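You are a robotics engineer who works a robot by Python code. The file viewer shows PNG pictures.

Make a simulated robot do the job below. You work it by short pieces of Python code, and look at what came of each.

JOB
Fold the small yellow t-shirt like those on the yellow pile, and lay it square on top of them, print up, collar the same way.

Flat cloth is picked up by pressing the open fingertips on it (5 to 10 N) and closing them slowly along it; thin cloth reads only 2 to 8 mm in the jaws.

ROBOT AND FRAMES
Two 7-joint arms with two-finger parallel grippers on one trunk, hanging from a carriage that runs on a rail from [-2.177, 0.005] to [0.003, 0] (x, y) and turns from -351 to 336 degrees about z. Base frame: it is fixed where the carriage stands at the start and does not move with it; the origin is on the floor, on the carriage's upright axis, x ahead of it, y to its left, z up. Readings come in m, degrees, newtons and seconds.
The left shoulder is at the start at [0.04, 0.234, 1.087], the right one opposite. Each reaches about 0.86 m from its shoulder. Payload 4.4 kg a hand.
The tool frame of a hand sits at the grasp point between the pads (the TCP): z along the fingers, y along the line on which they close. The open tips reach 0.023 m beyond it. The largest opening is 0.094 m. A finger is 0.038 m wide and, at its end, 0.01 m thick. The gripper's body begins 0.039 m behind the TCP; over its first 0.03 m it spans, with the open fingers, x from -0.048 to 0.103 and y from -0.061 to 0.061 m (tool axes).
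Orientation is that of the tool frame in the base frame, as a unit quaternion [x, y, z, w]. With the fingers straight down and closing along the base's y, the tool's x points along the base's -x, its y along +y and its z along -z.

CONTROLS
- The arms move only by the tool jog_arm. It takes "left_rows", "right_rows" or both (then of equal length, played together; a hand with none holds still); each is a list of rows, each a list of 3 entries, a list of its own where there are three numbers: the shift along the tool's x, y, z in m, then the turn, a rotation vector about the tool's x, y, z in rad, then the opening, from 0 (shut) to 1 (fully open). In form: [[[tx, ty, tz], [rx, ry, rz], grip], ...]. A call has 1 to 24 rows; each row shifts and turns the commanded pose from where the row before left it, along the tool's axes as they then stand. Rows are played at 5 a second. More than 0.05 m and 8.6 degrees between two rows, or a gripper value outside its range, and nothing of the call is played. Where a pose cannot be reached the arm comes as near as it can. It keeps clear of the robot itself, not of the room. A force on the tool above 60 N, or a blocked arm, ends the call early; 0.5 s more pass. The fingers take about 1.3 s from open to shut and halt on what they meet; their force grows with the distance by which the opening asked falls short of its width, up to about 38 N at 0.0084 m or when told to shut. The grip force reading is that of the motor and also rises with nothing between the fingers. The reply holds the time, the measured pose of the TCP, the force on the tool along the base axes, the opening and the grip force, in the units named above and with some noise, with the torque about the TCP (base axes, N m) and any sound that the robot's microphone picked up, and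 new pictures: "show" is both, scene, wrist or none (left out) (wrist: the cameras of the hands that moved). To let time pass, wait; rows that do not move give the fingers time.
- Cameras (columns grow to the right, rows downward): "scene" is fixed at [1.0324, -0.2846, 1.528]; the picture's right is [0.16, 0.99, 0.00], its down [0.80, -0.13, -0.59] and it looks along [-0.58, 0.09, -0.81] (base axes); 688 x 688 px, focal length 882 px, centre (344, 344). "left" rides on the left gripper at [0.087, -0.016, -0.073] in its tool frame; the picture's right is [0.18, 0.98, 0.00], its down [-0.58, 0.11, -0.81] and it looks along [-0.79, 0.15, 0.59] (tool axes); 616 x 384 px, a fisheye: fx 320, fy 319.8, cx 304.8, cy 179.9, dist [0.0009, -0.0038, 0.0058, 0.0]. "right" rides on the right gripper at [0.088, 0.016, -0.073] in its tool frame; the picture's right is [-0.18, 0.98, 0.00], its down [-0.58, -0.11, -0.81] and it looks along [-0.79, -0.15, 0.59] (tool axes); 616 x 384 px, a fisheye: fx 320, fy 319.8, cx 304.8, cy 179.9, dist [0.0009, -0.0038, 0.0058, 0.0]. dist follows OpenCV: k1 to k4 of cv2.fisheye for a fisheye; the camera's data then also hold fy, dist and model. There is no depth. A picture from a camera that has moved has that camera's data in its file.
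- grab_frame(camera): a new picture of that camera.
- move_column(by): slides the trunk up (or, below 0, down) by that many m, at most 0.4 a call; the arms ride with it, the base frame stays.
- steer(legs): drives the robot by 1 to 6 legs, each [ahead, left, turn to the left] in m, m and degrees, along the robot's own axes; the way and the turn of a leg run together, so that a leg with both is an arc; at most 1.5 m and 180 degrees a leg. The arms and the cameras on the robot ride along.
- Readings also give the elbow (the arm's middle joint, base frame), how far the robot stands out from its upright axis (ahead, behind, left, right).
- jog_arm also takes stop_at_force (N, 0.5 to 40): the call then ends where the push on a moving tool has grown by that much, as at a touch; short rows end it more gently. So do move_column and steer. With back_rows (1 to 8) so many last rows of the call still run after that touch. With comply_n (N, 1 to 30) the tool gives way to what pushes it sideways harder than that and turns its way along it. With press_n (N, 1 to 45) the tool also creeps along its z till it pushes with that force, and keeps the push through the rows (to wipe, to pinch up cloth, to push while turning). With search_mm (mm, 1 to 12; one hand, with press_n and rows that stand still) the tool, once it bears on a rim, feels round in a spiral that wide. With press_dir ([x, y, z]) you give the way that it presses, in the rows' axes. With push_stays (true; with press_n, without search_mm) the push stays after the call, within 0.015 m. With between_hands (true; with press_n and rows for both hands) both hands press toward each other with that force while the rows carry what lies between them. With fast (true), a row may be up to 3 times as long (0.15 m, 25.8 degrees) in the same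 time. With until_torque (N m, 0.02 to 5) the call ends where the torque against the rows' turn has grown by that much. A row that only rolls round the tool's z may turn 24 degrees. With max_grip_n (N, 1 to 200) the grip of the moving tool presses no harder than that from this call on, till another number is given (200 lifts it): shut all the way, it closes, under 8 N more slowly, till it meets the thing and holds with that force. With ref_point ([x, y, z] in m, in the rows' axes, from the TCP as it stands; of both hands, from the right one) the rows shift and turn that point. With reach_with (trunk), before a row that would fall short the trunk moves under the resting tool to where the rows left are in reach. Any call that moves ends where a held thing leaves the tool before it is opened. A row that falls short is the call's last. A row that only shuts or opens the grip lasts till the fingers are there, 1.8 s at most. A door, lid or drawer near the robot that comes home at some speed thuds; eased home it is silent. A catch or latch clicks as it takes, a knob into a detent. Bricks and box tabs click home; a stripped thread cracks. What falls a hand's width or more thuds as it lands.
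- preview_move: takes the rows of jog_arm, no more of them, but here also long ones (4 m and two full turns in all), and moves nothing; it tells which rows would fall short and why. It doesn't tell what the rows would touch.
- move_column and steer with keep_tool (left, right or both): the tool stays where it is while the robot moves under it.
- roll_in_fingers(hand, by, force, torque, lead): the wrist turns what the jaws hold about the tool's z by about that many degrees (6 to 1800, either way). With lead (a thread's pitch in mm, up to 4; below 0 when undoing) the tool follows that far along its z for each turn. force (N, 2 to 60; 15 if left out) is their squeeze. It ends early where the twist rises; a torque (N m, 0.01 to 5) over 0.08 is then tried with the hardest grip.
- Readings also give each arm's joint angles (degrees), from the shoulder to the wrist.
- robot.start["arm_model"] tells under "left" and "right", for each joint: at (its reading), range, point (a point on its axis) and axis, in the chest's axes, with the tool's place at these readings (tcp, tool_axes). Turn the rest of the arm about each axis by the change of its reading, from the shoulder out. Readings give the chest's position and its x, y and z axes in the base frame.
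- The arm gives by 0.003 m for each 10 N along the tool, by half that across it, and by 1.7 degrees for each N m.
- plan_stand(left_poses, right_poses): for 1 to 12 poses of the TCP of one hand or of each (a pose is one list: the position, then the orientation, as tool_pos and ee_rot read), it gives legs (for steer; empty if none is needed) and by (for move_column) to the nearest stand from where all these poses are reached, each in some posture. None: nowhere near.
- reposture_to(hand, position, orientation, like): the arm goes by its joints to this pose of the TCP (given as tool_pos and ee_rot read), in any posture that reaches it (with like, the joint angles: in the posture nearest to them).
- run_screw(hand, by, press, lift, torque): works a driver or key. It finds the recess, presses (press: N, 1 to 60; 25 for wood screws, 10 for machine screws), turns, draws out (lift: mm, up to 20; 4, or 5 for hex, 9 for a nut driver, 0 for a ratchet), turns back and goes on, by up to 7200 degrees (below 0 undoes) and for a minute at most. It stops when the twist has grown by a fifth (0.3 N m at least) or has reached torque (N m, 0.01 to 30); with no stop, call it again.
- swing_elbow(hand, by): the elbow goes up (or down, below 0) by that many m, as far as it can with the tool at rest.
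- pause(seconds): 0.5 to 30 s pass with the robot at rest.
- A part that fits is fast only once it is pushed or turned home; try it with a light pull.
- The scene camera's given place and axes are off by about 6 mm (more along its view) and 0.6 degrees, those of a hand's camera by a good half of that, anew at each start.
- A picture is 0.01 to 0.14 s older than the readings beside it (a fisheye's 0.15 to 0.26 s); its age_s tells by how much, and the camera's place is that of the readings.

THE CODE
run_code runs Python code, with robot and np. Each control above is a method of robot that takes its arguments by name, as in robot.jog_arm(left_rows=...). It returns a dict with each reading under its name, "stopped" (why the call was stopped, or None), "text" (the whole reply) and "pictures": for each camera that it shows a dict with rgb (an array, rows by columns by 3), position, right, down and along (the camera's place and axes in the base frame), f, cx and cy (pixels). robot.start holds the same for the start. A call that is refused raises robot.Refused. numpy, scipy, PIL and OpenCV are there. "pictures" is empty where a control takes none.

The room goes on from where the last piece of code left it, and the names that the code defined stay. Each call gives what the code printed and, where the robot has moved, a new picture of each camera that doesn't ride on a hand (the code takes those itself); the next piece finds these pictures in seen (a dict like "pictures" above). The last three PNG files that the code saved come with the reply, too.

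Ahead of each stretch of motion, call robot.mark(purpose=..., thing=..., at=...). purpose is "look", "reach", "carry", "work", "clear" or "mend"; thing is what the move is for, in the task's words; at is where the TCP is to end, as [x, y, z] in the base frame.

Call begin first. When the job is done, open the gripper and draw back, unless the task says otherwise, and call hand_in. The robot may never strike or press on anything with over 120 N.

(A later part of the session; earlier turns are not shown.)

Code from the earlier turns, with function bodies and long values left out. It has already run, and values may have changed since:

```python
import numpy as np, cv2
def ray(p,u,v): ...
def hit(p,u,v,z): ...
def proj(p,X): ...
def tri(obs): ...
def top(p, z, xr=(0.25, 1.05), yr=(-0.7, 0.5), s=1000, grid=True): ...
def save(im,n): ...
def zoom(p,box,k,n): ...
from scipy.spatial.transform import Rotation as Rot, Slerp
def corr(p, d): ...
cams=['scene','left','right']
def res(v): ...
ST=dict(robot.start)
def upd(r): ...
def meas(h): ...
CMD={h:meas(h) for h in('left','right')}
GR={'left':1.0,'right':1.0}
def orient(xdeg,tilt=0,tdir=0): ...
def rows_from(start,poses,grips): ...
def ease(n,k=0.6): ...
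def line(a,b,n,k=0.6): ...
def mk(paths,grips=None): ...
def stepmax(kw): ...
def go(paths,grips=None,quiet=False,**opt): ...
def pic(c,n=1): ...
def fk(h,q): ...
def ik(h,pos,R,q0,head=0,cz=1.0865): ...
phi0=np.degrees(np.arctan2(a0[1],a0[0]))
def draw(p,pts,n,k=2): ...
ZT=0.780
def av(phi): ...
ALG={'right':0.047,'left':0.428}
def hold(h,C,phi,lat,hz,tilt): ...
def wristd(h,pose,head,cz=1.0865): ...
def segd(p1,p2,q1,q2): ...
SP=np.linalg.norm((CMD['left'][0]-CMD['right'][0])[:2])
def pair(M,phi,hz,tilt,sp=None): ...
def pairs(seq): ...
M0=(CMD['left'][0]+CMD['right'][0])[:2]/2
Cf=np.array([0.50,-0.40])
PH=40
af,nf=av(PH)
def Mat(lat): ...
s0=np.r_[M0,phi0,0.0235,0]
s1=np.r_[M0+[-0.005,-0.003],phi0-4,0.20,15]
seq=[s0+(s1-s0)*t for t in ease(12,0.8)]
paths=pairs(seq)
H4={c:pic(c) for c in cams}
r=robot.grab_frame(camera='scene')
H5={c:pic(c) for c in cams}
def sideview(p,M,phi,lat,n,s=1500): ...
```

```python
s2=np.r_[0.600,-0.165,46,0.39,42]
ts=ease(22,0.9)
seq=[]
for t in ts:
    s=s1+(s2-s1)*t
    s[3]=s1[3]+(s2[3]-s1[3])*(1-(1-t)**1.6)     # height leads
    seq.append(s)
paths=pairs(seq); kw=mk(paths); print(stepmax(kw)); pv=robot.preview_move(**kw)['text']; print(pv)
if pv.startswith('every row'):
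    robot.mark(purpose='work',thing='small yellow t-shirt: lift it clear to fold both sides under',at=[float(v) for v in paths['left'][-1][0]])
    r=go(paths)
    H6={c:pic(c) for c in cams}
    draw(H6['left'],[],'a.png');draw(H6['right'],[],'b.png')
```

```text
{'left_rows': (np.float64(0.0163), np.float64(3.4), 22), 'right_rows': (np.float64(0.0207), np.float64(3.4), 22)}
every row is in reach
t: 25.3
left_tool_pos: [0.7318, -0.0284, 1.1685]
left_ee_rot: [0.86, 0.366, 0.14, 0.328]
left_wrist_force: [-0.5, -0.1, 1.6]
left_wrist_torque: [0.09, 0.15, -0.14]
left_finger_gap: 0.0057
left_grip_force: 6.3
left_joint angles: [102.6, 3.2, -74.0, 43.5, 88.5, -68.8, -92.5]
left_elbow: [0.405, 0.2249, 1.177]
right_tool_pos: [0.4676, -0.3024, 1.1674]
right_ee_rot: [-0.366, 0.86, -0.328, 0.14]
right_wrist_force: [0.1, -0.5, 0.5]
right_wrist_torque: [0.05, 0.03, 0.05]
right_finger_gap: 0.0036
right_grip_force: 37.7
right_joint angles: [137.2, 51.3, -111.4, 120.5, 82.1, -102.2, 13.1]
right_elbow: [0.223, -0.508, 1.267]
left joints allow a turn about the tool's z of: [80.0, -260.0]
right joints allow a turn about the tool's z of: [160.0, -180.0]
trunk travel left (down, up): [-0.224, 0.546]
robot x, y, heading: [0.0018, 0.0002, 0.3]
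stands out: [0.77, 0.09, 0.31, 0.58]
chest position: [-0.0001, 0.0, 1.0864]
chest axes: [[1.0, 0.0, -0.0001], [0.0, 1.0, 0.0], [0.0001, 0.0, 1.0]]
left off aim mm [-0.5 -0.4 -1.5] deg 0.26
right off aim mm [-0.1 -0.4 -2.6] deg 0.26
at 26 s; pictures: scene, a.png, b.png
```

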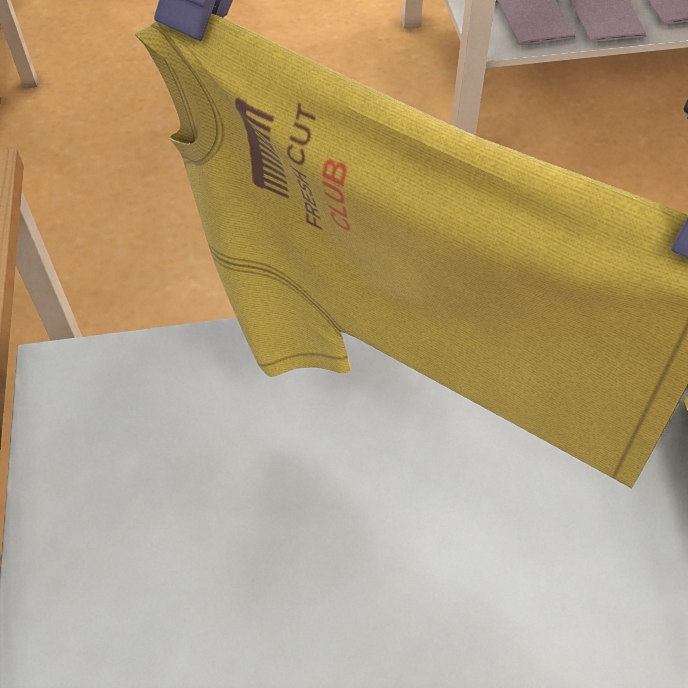

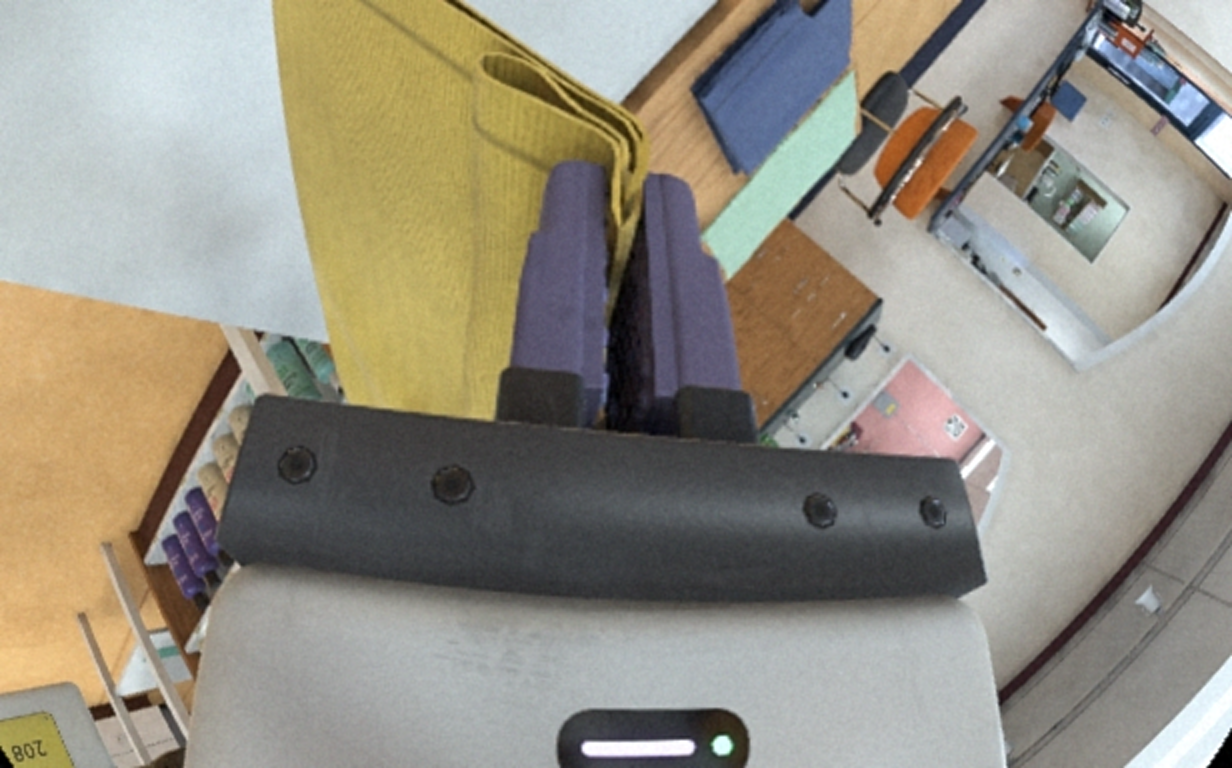

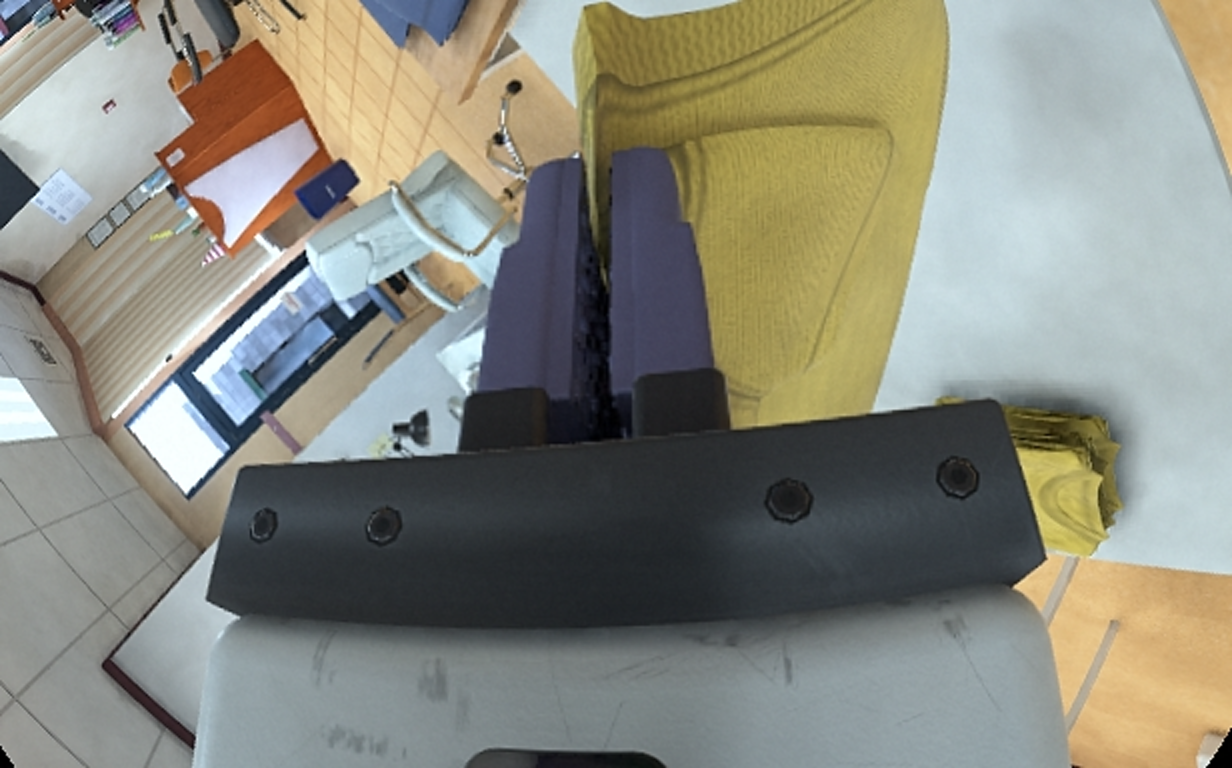

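```python
def onplane(p,u,v,M,phi,lat):
    a,n=av(phi); d=ray(p,u,v); o=np.array(p['position']); q=np.r_[M[:2],0]+lat*n
    X=o+d*((q-o)@n)/(d@n); return np.round([(X-q)@a,X[2]-ZT],3)
for nm,uv in dict(hem=(632,488),armpit=(341,332),sl_in=(350,373),sl_tip=(270,376),collar_far=(171,138)).items(): print(nm,onplane(H6['scene'],*uv,s2,46,0.018))
for head in(-34,-38,-42):
    for nm,s in(('now',s2),('rev',np.r_[Mat(0.085),PH,0.175,48]),('end',np.r_[Mat(-0.095),PH,0.03,42])):
        pp=pair(s[:2],*s[2:]); print(head,nm,[ (round(wristd(h,pp[h],head),3),np.round(ik(h,*pp[h],ST[h+'_joint angles'],head)[0]).tolist()) for h in pp])
```

```text
hem [0.218 0.13 ]
armpit [-0.055  0.122]
sl_in [-0.045  0.066]
sl_tip [-0.147 -0.026]
collar_far [-0.224  0.259]
-34 now [(np.float64(0.545), [103.0, 58.0, -76.0, 89.0, 82.0, -77.0, -69.0]), (np.float64(0.529), [125.0, 12.0, -102.0, 93.0, 82.0, -84.0, 0.0])]
-34 rev [(np.float64(0.696), [84.0, 23.0, -72.0, 27.0, 88.0, -46.0, -109.0]), (np.float64(0.624), [101.0, 5.0, -115.0, 65.0, 60.0, -65.0, -0.0])]
-34 end [(np.float64(0.573), [70.0, 56.0, -85.0, 81.0, 69.0, -36.0, -73.0]), (np.float64(0.527), [94.0, 3.0, -122.0, 93.0, 51.0, -76.0, 31.0])]
-38 now [(np.float64(0.532), [104.0, 64.0, -76.0, 92.0, 81.0, -78.0, -68.0]), (np.float64(0.543), [125.0, 7.0, -100.0, 89.0, 82.0, -83.0, -2.0])]
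-38 rev [(np.float64(0.68), [83.0, 33.0, -74.0, 39.0, 85.0, -45.0, -100.0]), (np.float64(0.641), [100.0, -1.0, -114.0, 59.0, 61.0, -63.0, -4.0])]
-38 end [(np.float64(0.559), [69.0, 62.0, -85.0, 85.0, 68.0, -35.0, -70.0]), (np.float64(0.541), [94.0, -1.0, -121.0, 90.0, 52.0, -74.0, 29.0])]
-42 now [(np.float64(0.52), [105.0, 70.0, -75.0, 95.0, 81.0, -79.0, -67.0]), (np.float64(0.556), [124.0, 3.0, -99.0, 86.0, 83.0, -81.0, -4.0])]
-42 rev [(np.float64(0.666), [82.0, 42.0, -76.0, 48.0, 83.0, -45.0, -95.0]), (np.float64(0.656), [98.0, -7.0, -113.0, 52.0, 63.0, -61.0, -8.0])]
-42 end [(np.float64(0.546), [68.0, 68.0, -86.0, 88.0, 66.0, -33.0, -67.0]), (np.float64(0.555), [93.0, -6.0, -120.0, 86.0, 52.0, -72.0, 26.0])]
at 26 s; pictures: none, as the robot has not moved
```

```python
robot.mark(purpose='work',thing='small yellow t-shirt: turn the trunk to lay it with both sides folded under',at=[float(v) for v in CMD['left'][0]])
r=upd(robot.steer(legs=[[0,0,-40]],keep_tool='both')); print(r['text'])
for h in CMD:
    m=meas(h); print(h,np.round((m[0]-CMD[h][0])*1000,1),np.degrees((m[1]*CMD[h][1].inv()).magnitude()))
```

```text
t: 32.4
left_tool_pos: [0.7327, -0.0146, 1.1688]
left_ee_rot: [0.856, 0.374, 0.142, 0.327]
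left_wrist_force: [-0.2, -0.2, 0.6]
left_wrist_torque: [0.05, 0.18, -0.07]
left_finger_gap: 0.0057
left_grip_force: 6.4
left_joint angles: [105.1, 67.4, -76.5, 93.5, 81.7, -78.4, -67.3]
left_elbow: [0.516, 0.314, 1.139]
right_tool_pos: [0.4735, -0.2935, 1.1675]
right_ee_rot: [-0.373, 0.856, -0.329, 0.143]
right_wrist_force: [1.4, 1.6, 1.9]
right_wrist_torque: [-0.19, 0.15, 0.08]
right_finger_gap: 0.0036
right_grip_force: 38.0
right_joint angles: [124.4, 5.1, -100.2, 87.9, 82.5, -81.6, -2.9]
right_elbow: [0.126, -0.406, 1.295]
trunk travel left (down, up): [-0.224, 0.546]
robot x, y, heading: [0.0008, 0.002, -38.8]
stands out: [0.61, 0.09, 0.64, 0.3]
chest position: [-0.0, -0.0001, 1.0866]
chest axes: [[0.7782, -0.628, 0.0001], [0.628, 0.7782, -0.0001], [0.0, 0.0002, 1.0]]
left [ 0.4 13.4 -1.2] 1.1938350185236806
right [ 5.8  8.5 -2.5] 1.0775956492283418
at 33 s; pictures: scene
```

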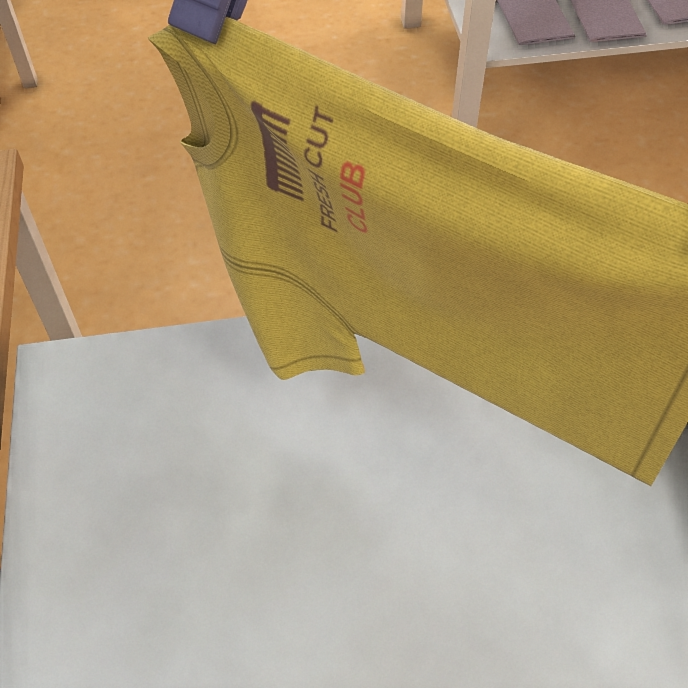

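```python
def sync(h,dz=0.0):
    m=meas(h); CMD[h]=(m[0]+[0,0,dz],m[1])
# the whole robot landed 1.1 deg off: the commanded poses turned with it
dR=Rot.from_euler('z',1.08,degrees=True)
for h in CMD:
    CMD[h]=(dR.apply(CMD[h][0]),dR*CMD[h][1]); m=meas(h); print(h,np.round((m[0]-CMD[h][0])*1000,1),np.degrees((m[1]*CMD[h][1].inv()).magnitude()))
s2b=np.r_[(CMD['left'][0]+CMD['right'][0])[:2]/2,47.08,0.39,42]
s3=np.r_[Mat(0.08),PH,0.175,45]
seq=[]
for t in ease(20,0.8):
    s=s2b+(s3-s2b)*t
    u=min(1,t/0.35); s[2]=s2b[2]+(PH-s2b[2])*(u*(2-u))
    seq.append(s)
paths=pairs(seq); kw=mk(paths); print(stepmax(kw)); pv=robot.preview_move(**kw)['text']; print(pv)
if pv.startswith('every row'):
    robot.mark(purpose='work',thing='small yellow t-shirt: lay the far side and sleeve down for the second fold',at=[float(v) for v in paths['left'][-1][0]])
    r=go(paths)
    H7={c:pic(c) for c in cams}
    draw(H7['left'],[],'a.png');draw(H7['right'],[],'b.png')
```

```text
left [-0.  -0.4 -1.2] 0.2548671581908788
right [ 0.2 -0.3 -2.5] 0.0483041538779866
{'left_rows': (np.float64(0.0214), np.float64(1.3), 20), 'right_rows': (np.float64(0.0214), np.float64(1.3), 20)}
every row is in reach
t: 37.3
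left_tool_pos: [0.8782, -0.1857, 0.9523]
left_ee_rot: [0.87, 0.317, 0.129, 0.354]
left_wrist_force: [1.5, -1.4, 1.2]
left_wrist_torque: [0.24, 0.4, -0.08]
left_finger_gap: 0.0056
left_grip_force: 5.9
left_joint angles: [84.0, 35.3, -77.0, 41.0, 85.4, -48.4, -98.3]
left_elbow: [0.549, 0.104, 1.06]
right_tool_pos: [0.5875, -0.4311, 0.9521]
right_ee_rot: [-0.318, 0.869, -0.357, 0.131]
right_wrist_force: [0.1, 2.3, 2.6]
right_wrist_torque: [-0.19, 0.16, 0.14]
right_finger_gap: 0.0036
right_grip_force: 37.9
right_joint angles: [99.9, -2.7, -114.3, 57.2, 66.2, -62.6, -6.8]
right_elbow: [0.2, -0.403, 1.138]
left joints allow a turn about the tool's z of: [70.0, -270.0]
right joints allow a turn about the tool's z of: [230.0, -170.0]
trunk travel left (down, up): [-0.224, 0.546]
robot x, y, heading: [0.0008, 0.002, -38.8]
stands out: [0.83, 0.09, 0.53, 0.3]
chest position: [-0.0001, 0.0, 1.0869]
chest axes: [[0.7783, -0.6279, 0.0], [0.6279, 0.7783, -0.0001], [0.0001, 0.0, 1.0]]
left off aim mm [-1.1  0.5 -2.7] deg 0.72
right off aim mm [ 0.1 -0.  -2.9] deg 0.39
at 38 s; pictures: scene, a.png, b.png
```

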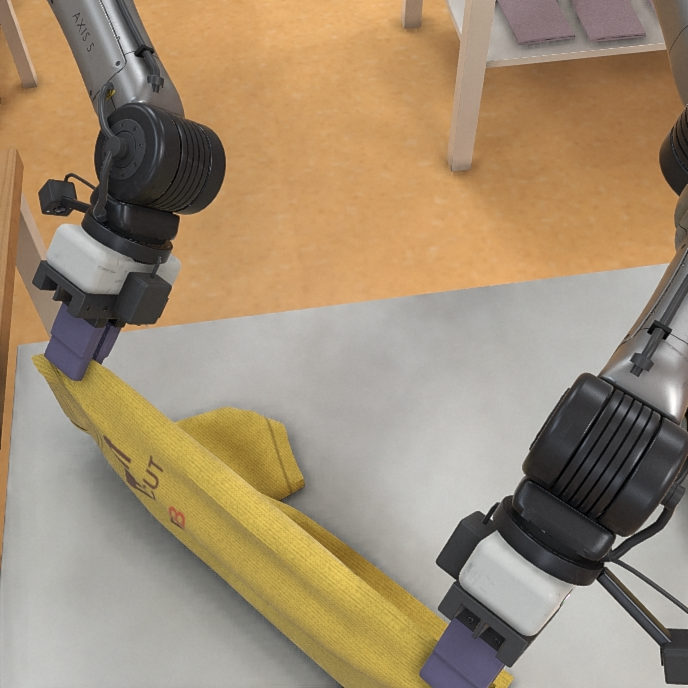

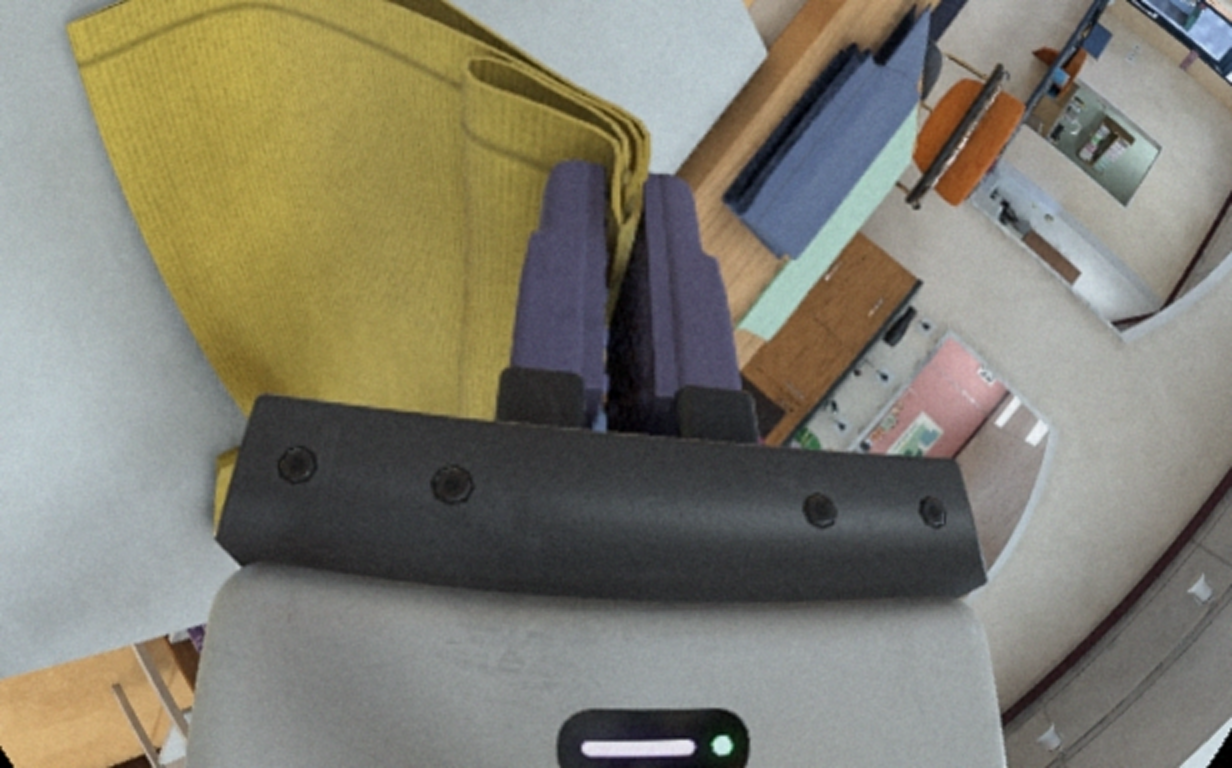

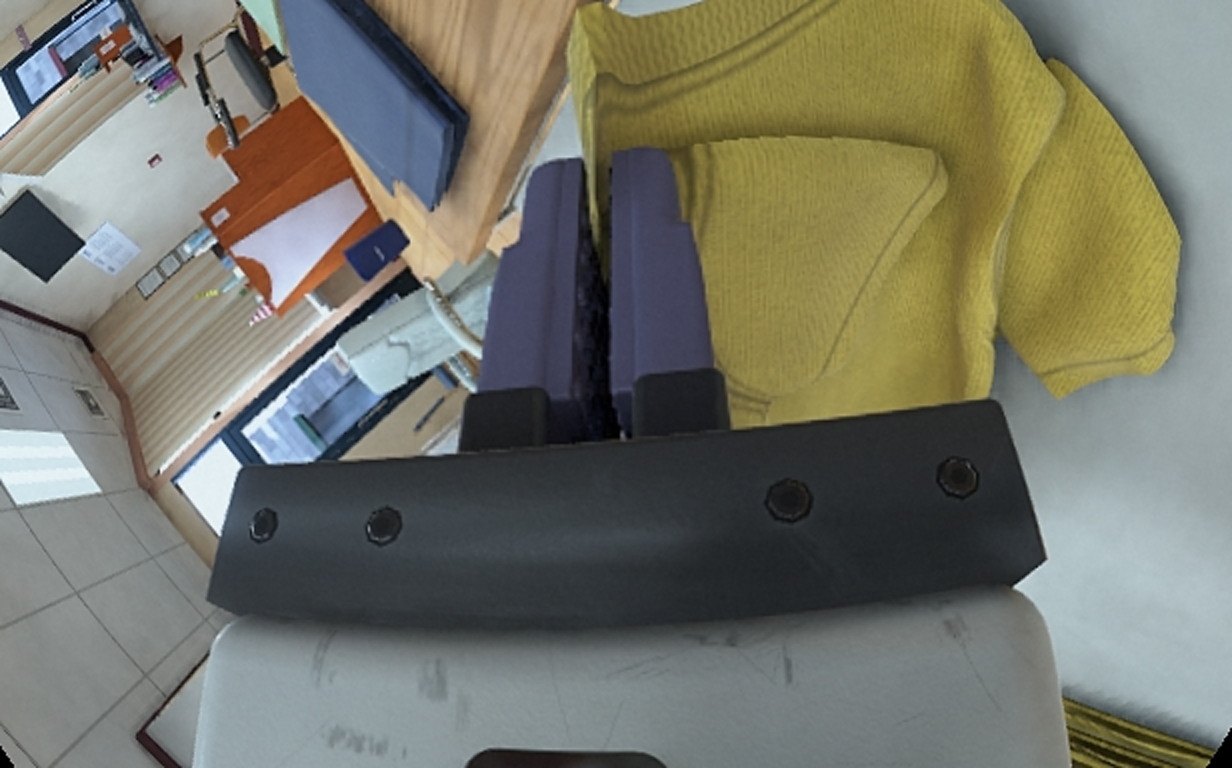

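```python
def topf(p,z,C,phi,ar=(-0.08,0.52),lr=(-0.2,0.2),s=2000):
    # columns: along the shirt (collar left), rows: lateral (+n down)
    a,n=av(phi); A,L=np.meshgrid(np.arange(ar[0],ar[1],1/s),np.arange(lr[0],lr[1],1/s))
    X=np.r_[C[:2],z]+A[...,None]*a+L[...,None]*n
    uv=proj(p,X).astype(np.float32); im=cv2.remap(np.ascontiguousarray(p['rgb']),uv[...,0],uv[...,1],cv2.INTER_CUBIC); ov=im.copy()
    for x in np.arange(np.ceil(ar[0]*20)/20,ar[1],0.05):
        c=int(round((x-ar[0])*s)); cv2.line(ov,(c,0),(c,im.shape[0]),(0,0,255),1)
        for q in(im,ov): cv2.putText(q,f'{x:.2f}',(c+1,12),0,0.45,(255,0,0),1)
    for y in np.arange(np.ceil(lr[0]*20)/20,lr[1],0.05):
        c=int(round((y-lr[0])*s)); cv2.line(ov,(0,c),(im.shape[1],c),(0,0,255),1)
        for q in(im,ov): cv2.putText(q,f'{y:.2f}',(1,c-2),0,0.45,(255,0,0),1)
    return cv2.addWeighted(im,0.75,ov,0.25,0)
H7={c:pic(c,4) for c in cams}
for c,n in zip(cams,'abc'): save(topf(H7[c],0.783,Cf,PH),n+'.png')
```

```text
at 38 s; pictures: a.png, b.png, c.png
```

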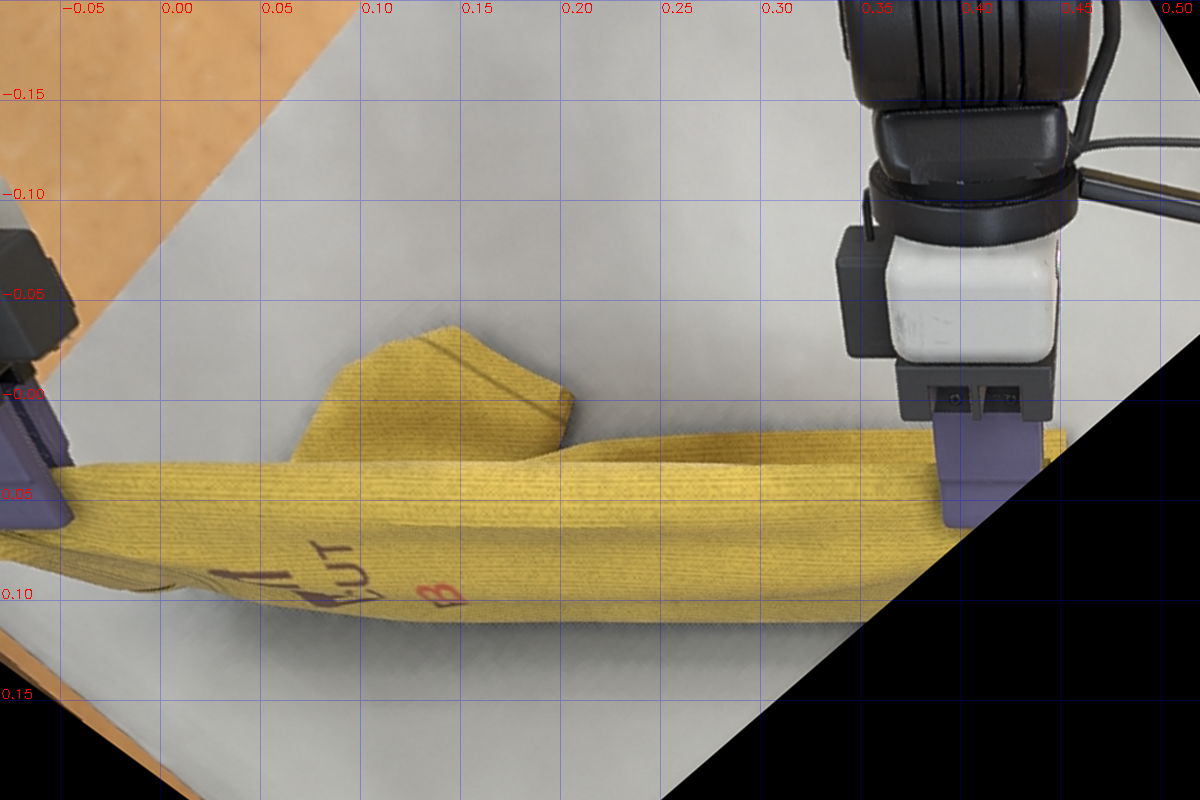

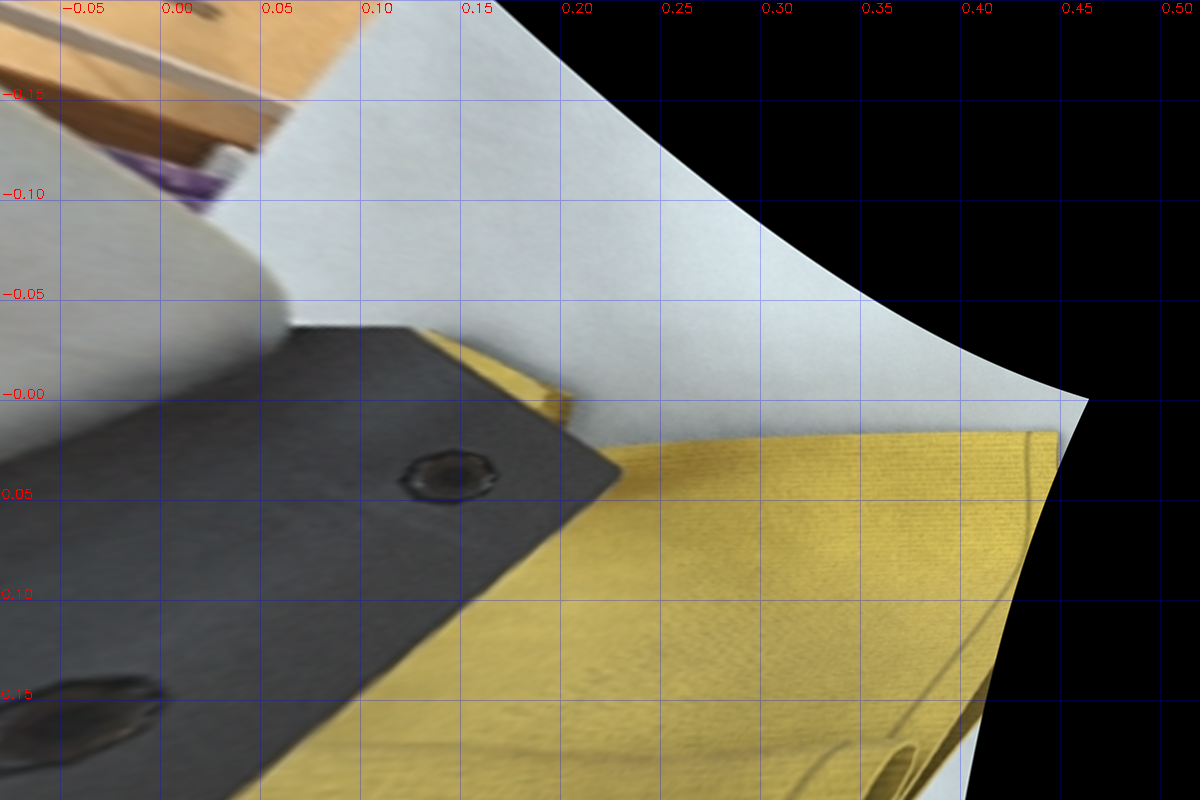

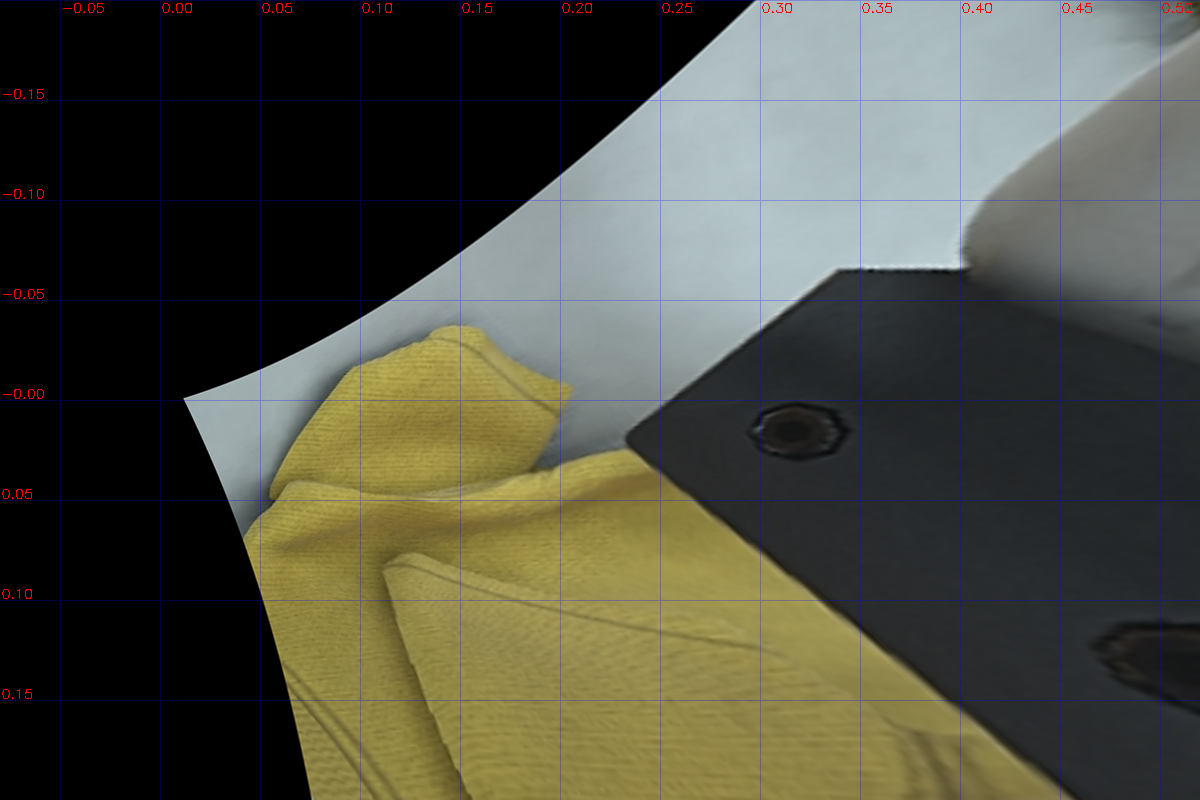

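```python
from scipy.interpolate import PchipInterpolator
def spline(K,n,k=0.8,dims=None):
    K=np.array(K,float); d=np.r_[0,np.cumsum(np.linalg.norm(np.diff(K[:,dims] if dims else K,axis=0),axis=1))]; d/=d[-1]
    return PchipInterpolator(d,K)(np.minimum(ease(n,k),1))
K=[(0.08,0.175),(0.05,0.165),(0.02,0.127),(-0.004,0.088),(-0.024,0.064),(-0.052,0.045),(-0.072,0.038)]
seq=[np.r_[Mat(l),PH,z,45] for l,z in spline(K,20,0.7)]
paths=pairs(seq); kw=mk(paths); print(stepmax(kw)); pv=robot.preview_move(**kw)['text']; print(pv)
if pv.startswith('every row'):
    robot.mark(purpose='work',thing='small yellow t-shirt: lay the print panel over both sides',at=[float(v) for v in paths['left'][-1][0]])
    r=go(paths)
    H8={c:pic(c,3) for c in cams}
    draw(H8['left'],[],'a.png');draw(H8['right'],[],'b.png'); save(topf(H8['scene'],0.79,Cf,PH),'c.png')
```

```text
{'left_rows': (np.float64(0.0149), np.float64(0.0), 20), 'right_rows': (np.float64(0.0149), np.float64(0.0), 20)}
every row is in reach
t: 42.6
left_tool_pos: [0.7797, -0.0688, 0.8161]
left_ee_rot: [0.869, 0.318, 0.127, 0.358]
left_wrist_force: [0.7, -0.5, 0.6]
left_wrist_torque: [0.01, 0.18, -0.13]
left_finger_gap: 0.0057
left_grip_force: 6.1
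left_joint angles: [68.8, 61.2, -84.2, 82.6, 67.7, -32.5, -70.3]
left_elbow: [0.527, 0.279, 1.015]
right_tool_pos: [0.4898, -0.3147, 0.8152]
right_ee_rot: [-0.318, 0.869, -0.357, 0.131]
right_wrist_force: [1.3, 1.6, 1.0]
right_wrist_torque: [-0.2, 0.27, -0.13]
right_finger_gap: 0.0036
right_grip_force: 38.5
right_joint angles: [94.1, -2.4, -121.7, 86.1, 50.0, -72.3, 27.0]
right_elbow: [0.201, -0.409, 1.097]
left joints allow a turn about the tool's z of: [110.0, -360.0]
right joints allow a turn about the tool's z of: [210.0, -210.0]
trunk travel left (down, up): [-0.224, 0.546]
robot x, y, heading: [0.0008, 0.002, -38.8]
stands out: [0.68, 0.09, 0.62, 0.3]
chest position: [-0.0, 0.0001, 1.0866]
chest axes: [[0.7783, -0.6279, 0.0], [0.6279, 0.7783, 0.0], [0.0, 0.0, 1.0]]
left off aim mm [-1.9  0.9 -1.9] deg 0.54
right off aim mm [ 0.1 -0.1 -2.8] deg 0.39
at 43 s; pictures: scene, a.png, b.png, c.png
```

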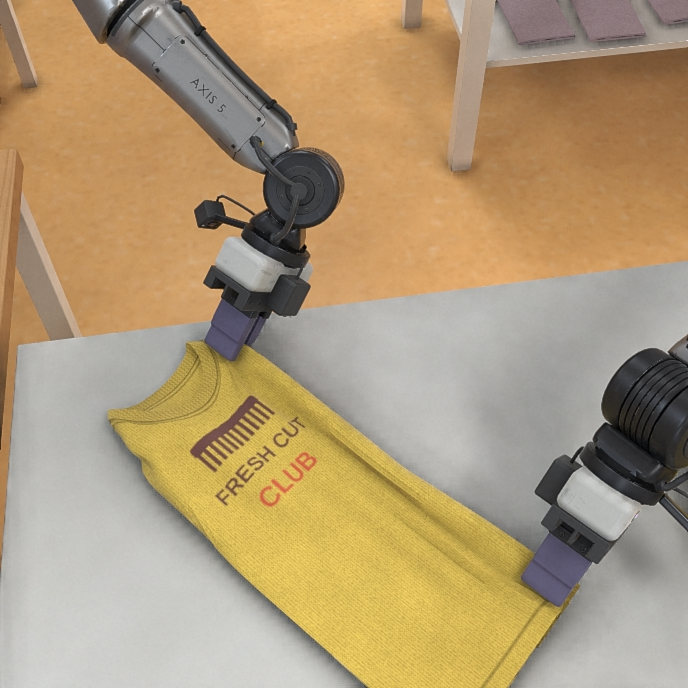

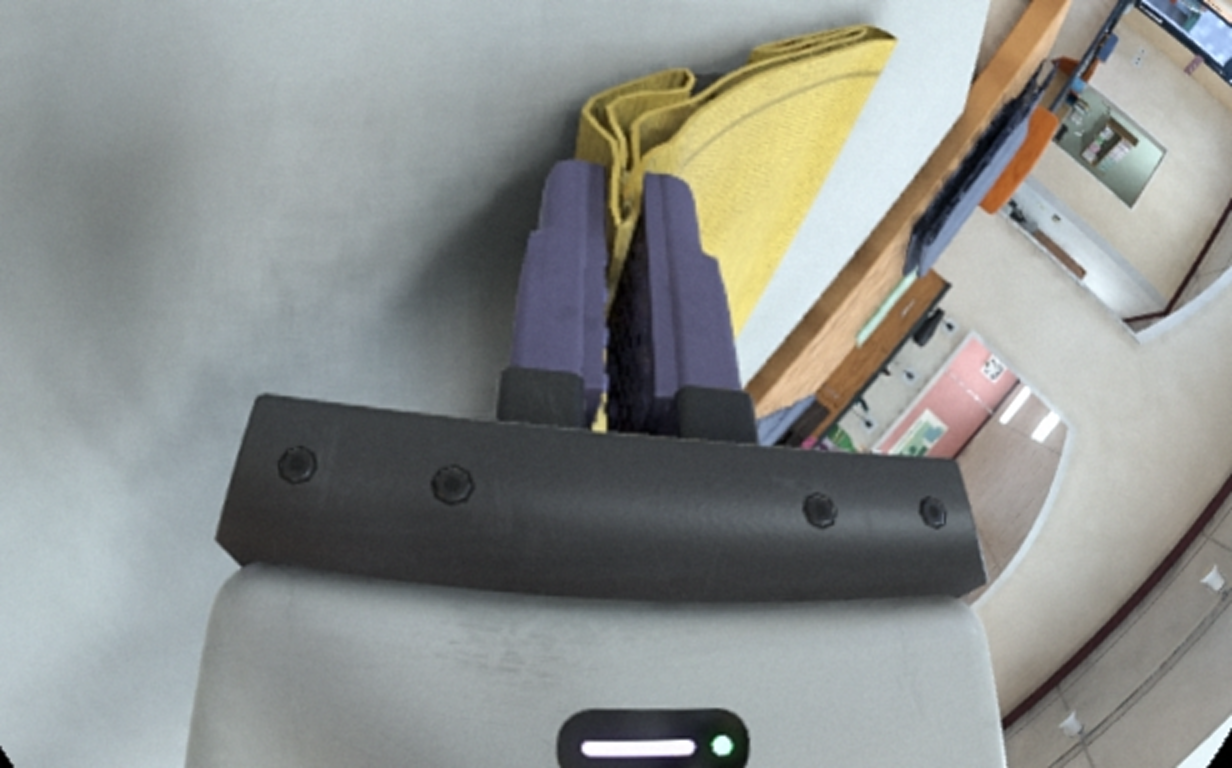

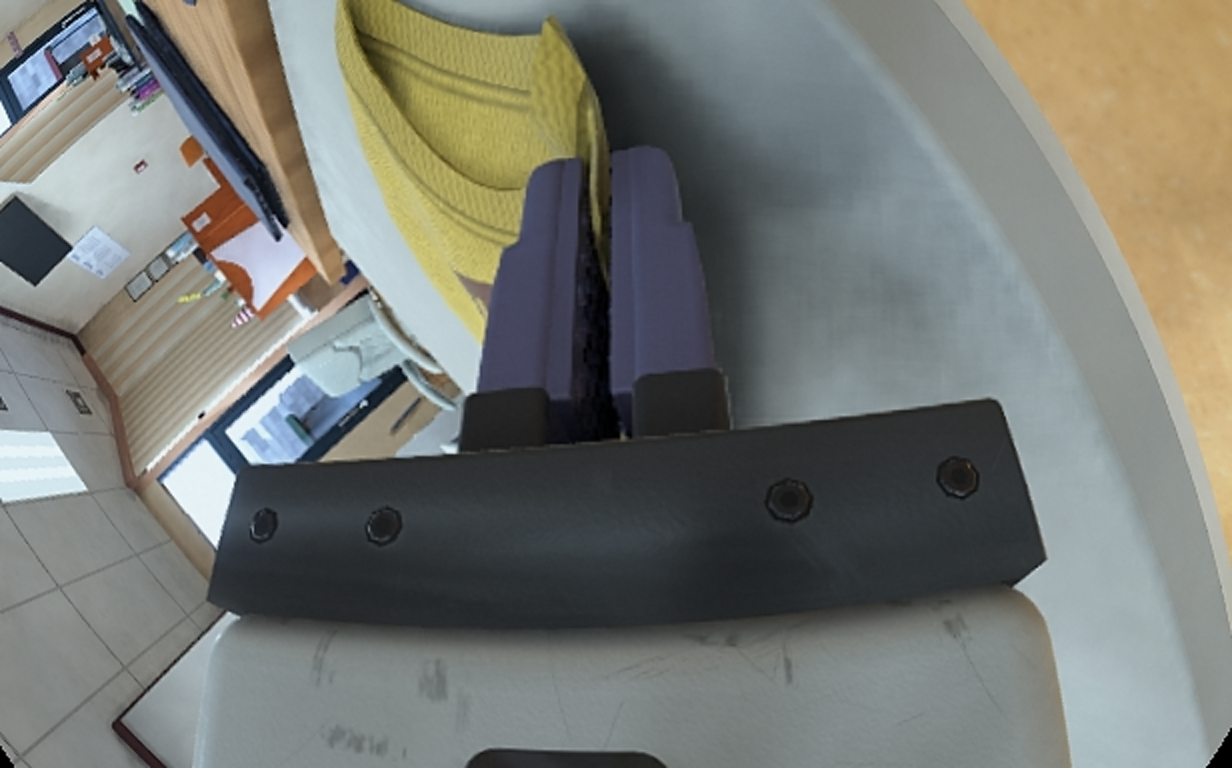

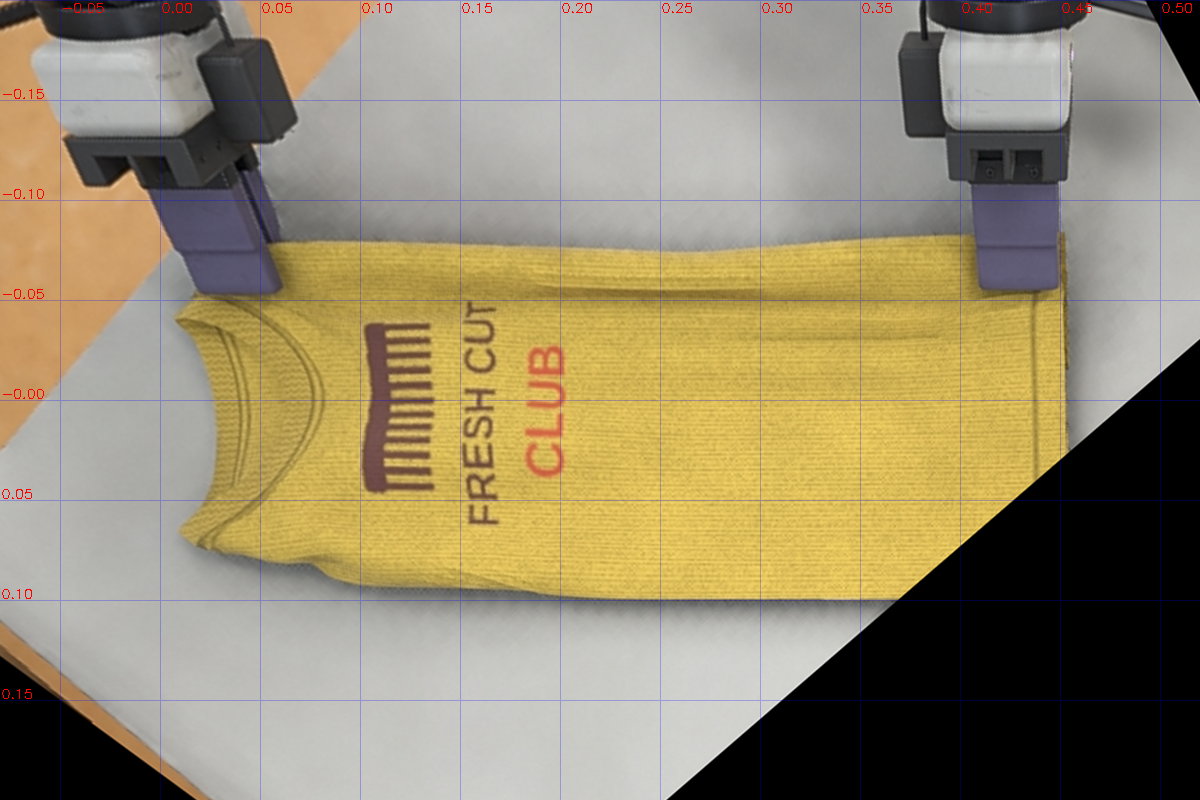

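```python
q=np.array(ST['left_joint angles'],float)
for e in(2,10,20,27,35,45):
    q[3]=e; pts=fk('left',q)[2]; print(e,round(np.linalg.norm(pts[5]-pts[1]),4),end=' | ')
print()
def midposes(dn=0,da=0,tl=0,tr=0,ll=-0.062,lr=0.079,z=0.808):
    o={}
    for h,l,sg,t in(('left',ll,-1,tl),('right',lr,1,tr)):
        o[h]=(np.r_[Cf,z]+(0.226+da)*af+(l+dn)*nf,orient(PH-90*sg,t,PH-90))
    return o
for dn,da,t in[(0,0,0),(0,0,8),(0,0,12),(-0.02,0,0),(-0.04,0,0),(-0.04,-0.02,0),(-0.06,0,0)]:
    o=midposes(dn,da,t,t)
    best=min((max(wristd(h,o[h],hd,0.97) for h in o),hd) for hd in np.arange(-25,15,1.0))
    hd=best[1]; iks={h:ik(h,*o[h],[85,0,-95,40,85,-80,10] if h=='left' else [88,30,-112,40,100,-72,-100],hd,0.97) for h in o}
    L,Rr=iks['left'][2],iks['right'][2]
    print(dn,da,t,np.round(best,3),[(np.round(v[0]).tolist(),round(v[1],4)) for v in iks.values()],round(segd(L[3],L[5],Rr[3],Rr[5]),3))
```

```text
2 0.7009 | 10 0.7028 | 20 0.7002 | 27 0.6953 | 35 0.6866 | 45 0.6709 | 
0 0 0 [ 0.717 -6.   ] [([90.0, -21.0, -89.0, 5.0, 89.0, -89.0, -10.0], np.float64(0.0452)), ([90.0, 2.0, -105.0, 4.0, 105.0, -88.0, -134.0], np.float64(0.0085))] 0.143
0 0 8 [ 0.697 -6.   ] [([90.0, -18.0, -90.0, 28.0, 89.0, -82.0, 2.0], np.float64(0.0002)), ([94.0, 10.0, -109.0, 25.0, 101.0, -81.0, -121.0], np.float64(0.0001))] 0.112
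0 0 12 [ 0.688 -5.   ] [([89.0, -16.0, -89.0, 34.0, 88.0, -78.0, 5.0], np.float64(0.0001)), ([96.0, 15.0, -111.0, 36.0, 98.0, -78.0, -114.0], np.float64(0.0))] 0.121
-0.02 0 0 [ 0.699 -6.   ] [([90.0, -20.0, -91.0, 25.0, 91.0, -90.0, 0.0], np.float64(0.0001)), ([93.0, 9.0, -106.0, 23.0, 106.0, -87.0, -123.0], np.float64(0.0002))] 0.11
-0.04 0 0 [ 0.682 -5.   ] [([90.0, -14.0, -91.0, 38.0, 91.0, -90.0, 7.0], np.float64(0.0)), ([95.0, 17.0, -107.0, 39.0, 105.0, -84.0, -114.0], np.float64(0.0001))] 0.123
-0.04 -0.02 0 [ 0.674 -6.   ] [([90.0, -12.0, -91.0, 43.0, 91.0, -90.0, 12.0], np.float64(0.0)), ([96.0, 19.0, -107.0, 45.0, 105.0, -83.0, -112.0], np.float64(0.0))] 0.126
-0.06 0 0 [ 0.666 -4.   ] [([90.0, -10.0, -91.0, 48.0, 91.0, -90.0, 12.0], np.float64(0.0)), ([97.0, 21.0, -108.0, 49.0, 105.0, -83.0, -107.0], np.float64(0.0))] 0.13
at 43 s; pictures: none, as the robot has not moved
```

```python
base={h:CMD[h] for h in CMD}
pull={'left':0.002,'right':0.009}
paths={};gr={}
for h in base:
    p,R=base[h]; p1=p-pull[h]*nf+[0,0,-0.002]
    ps=[(p+(p1-p)*0.5,R),(p1,R),(p1,R)]; g=[0,0,0.25]
    for dl,dz in[(0.006,0.003),(0.016,0.008),(0.028,0.015),(0.039,0.026),(0.046,0.042),(0.048,0.06),(0.048,0.072)]:
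        ps.append((p1-dl*nf+[0,0,dz],R)); g.append(0.25)
    paths[h]=ps; gr[h]=g
kw=mk(paths,gr); print(stepmax(kw)); pv=robot.preview_move(**kw)['text']; print(pv)
if pv.startswith('every row'):
    robot.mark(purpose='clear',thing='small yellow t-shirt: let go of the side fold',at=[float(v) for v in paths['left'][-1][0]])
    r=go(paths,gr)
    H9={c:pic(c,3) for c in cams}
    draw(H9['left'],[],'a.png');draw(H9['right'],[],'b.png'); save(topf(H9['scene'],0.79,Cf,PH),'c.png')
```

```text
{'left_rows': (np.float64(0.0181), np.float64(0.0), 10), 'right_rows': (np.float64(0.0181), np.float64(0.0), 10)}
every row is in reach
t: 45.8
left_tool_pos: [0.7477, -0.0308, 0.887]
left_ee_rot: [0.869, 0.318, 0.127, 0.358]
left_wrist_force: [0.9, 1.0, 0.5]
left_wrist_torque: [-0.11, 0.19, -0.3]
left_finger_gap: 0.0237
left_grip_force: 0.0
left_joint angles: [72.4, 71.1, -81.2, 96.5, 68.2, -40.0, -67.6]
left_elbow: [0.507, 0.334, 1.046]
right_tool_pos: [0.4533, -0.271, 0.886]
right_ee_rot: [-0.317, 0.869, -0.357, 0.13]
right_wrist_force: [0.8, 1.8, 0.6]
right_wrist_torque: [-0.3, 0.15, 0.12]
right_finger_gap: 0.0237
right_grip_force: 0.1
right_joint angles: [101.9, -1.7, -116.8, 98.9, 55.7, -80.7, 31.2]
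right_elbow: [0.195, -0.408, 1.151]
left joints allow a turn about the tool's z of: [110.0, -240.0]
right joints allow a turn about the tool's z of: [210.0, -220.0]
trunk travel left (down, up): [-0.224, 0.546]
robot x, y, heading: [0.0008, 0.002, -38.8]
stands out: [0.64, 0.09, 0.65, 0.3]
chest position: [-0.0, 0.0, 1.0875]
chest axes: [[0.7783, -0.6279, 0.0], [0.6279, 0.7783, 0.0], [0.0, 0.0, 1.0]]
left off aim mm [-1.7  0.6 -1. ] deg 0.54
right off aim mm [ 0.2 -0.  -2. ] deg 0.35
at 46 s; pictures: scene, a.png, b.png, c.png
```

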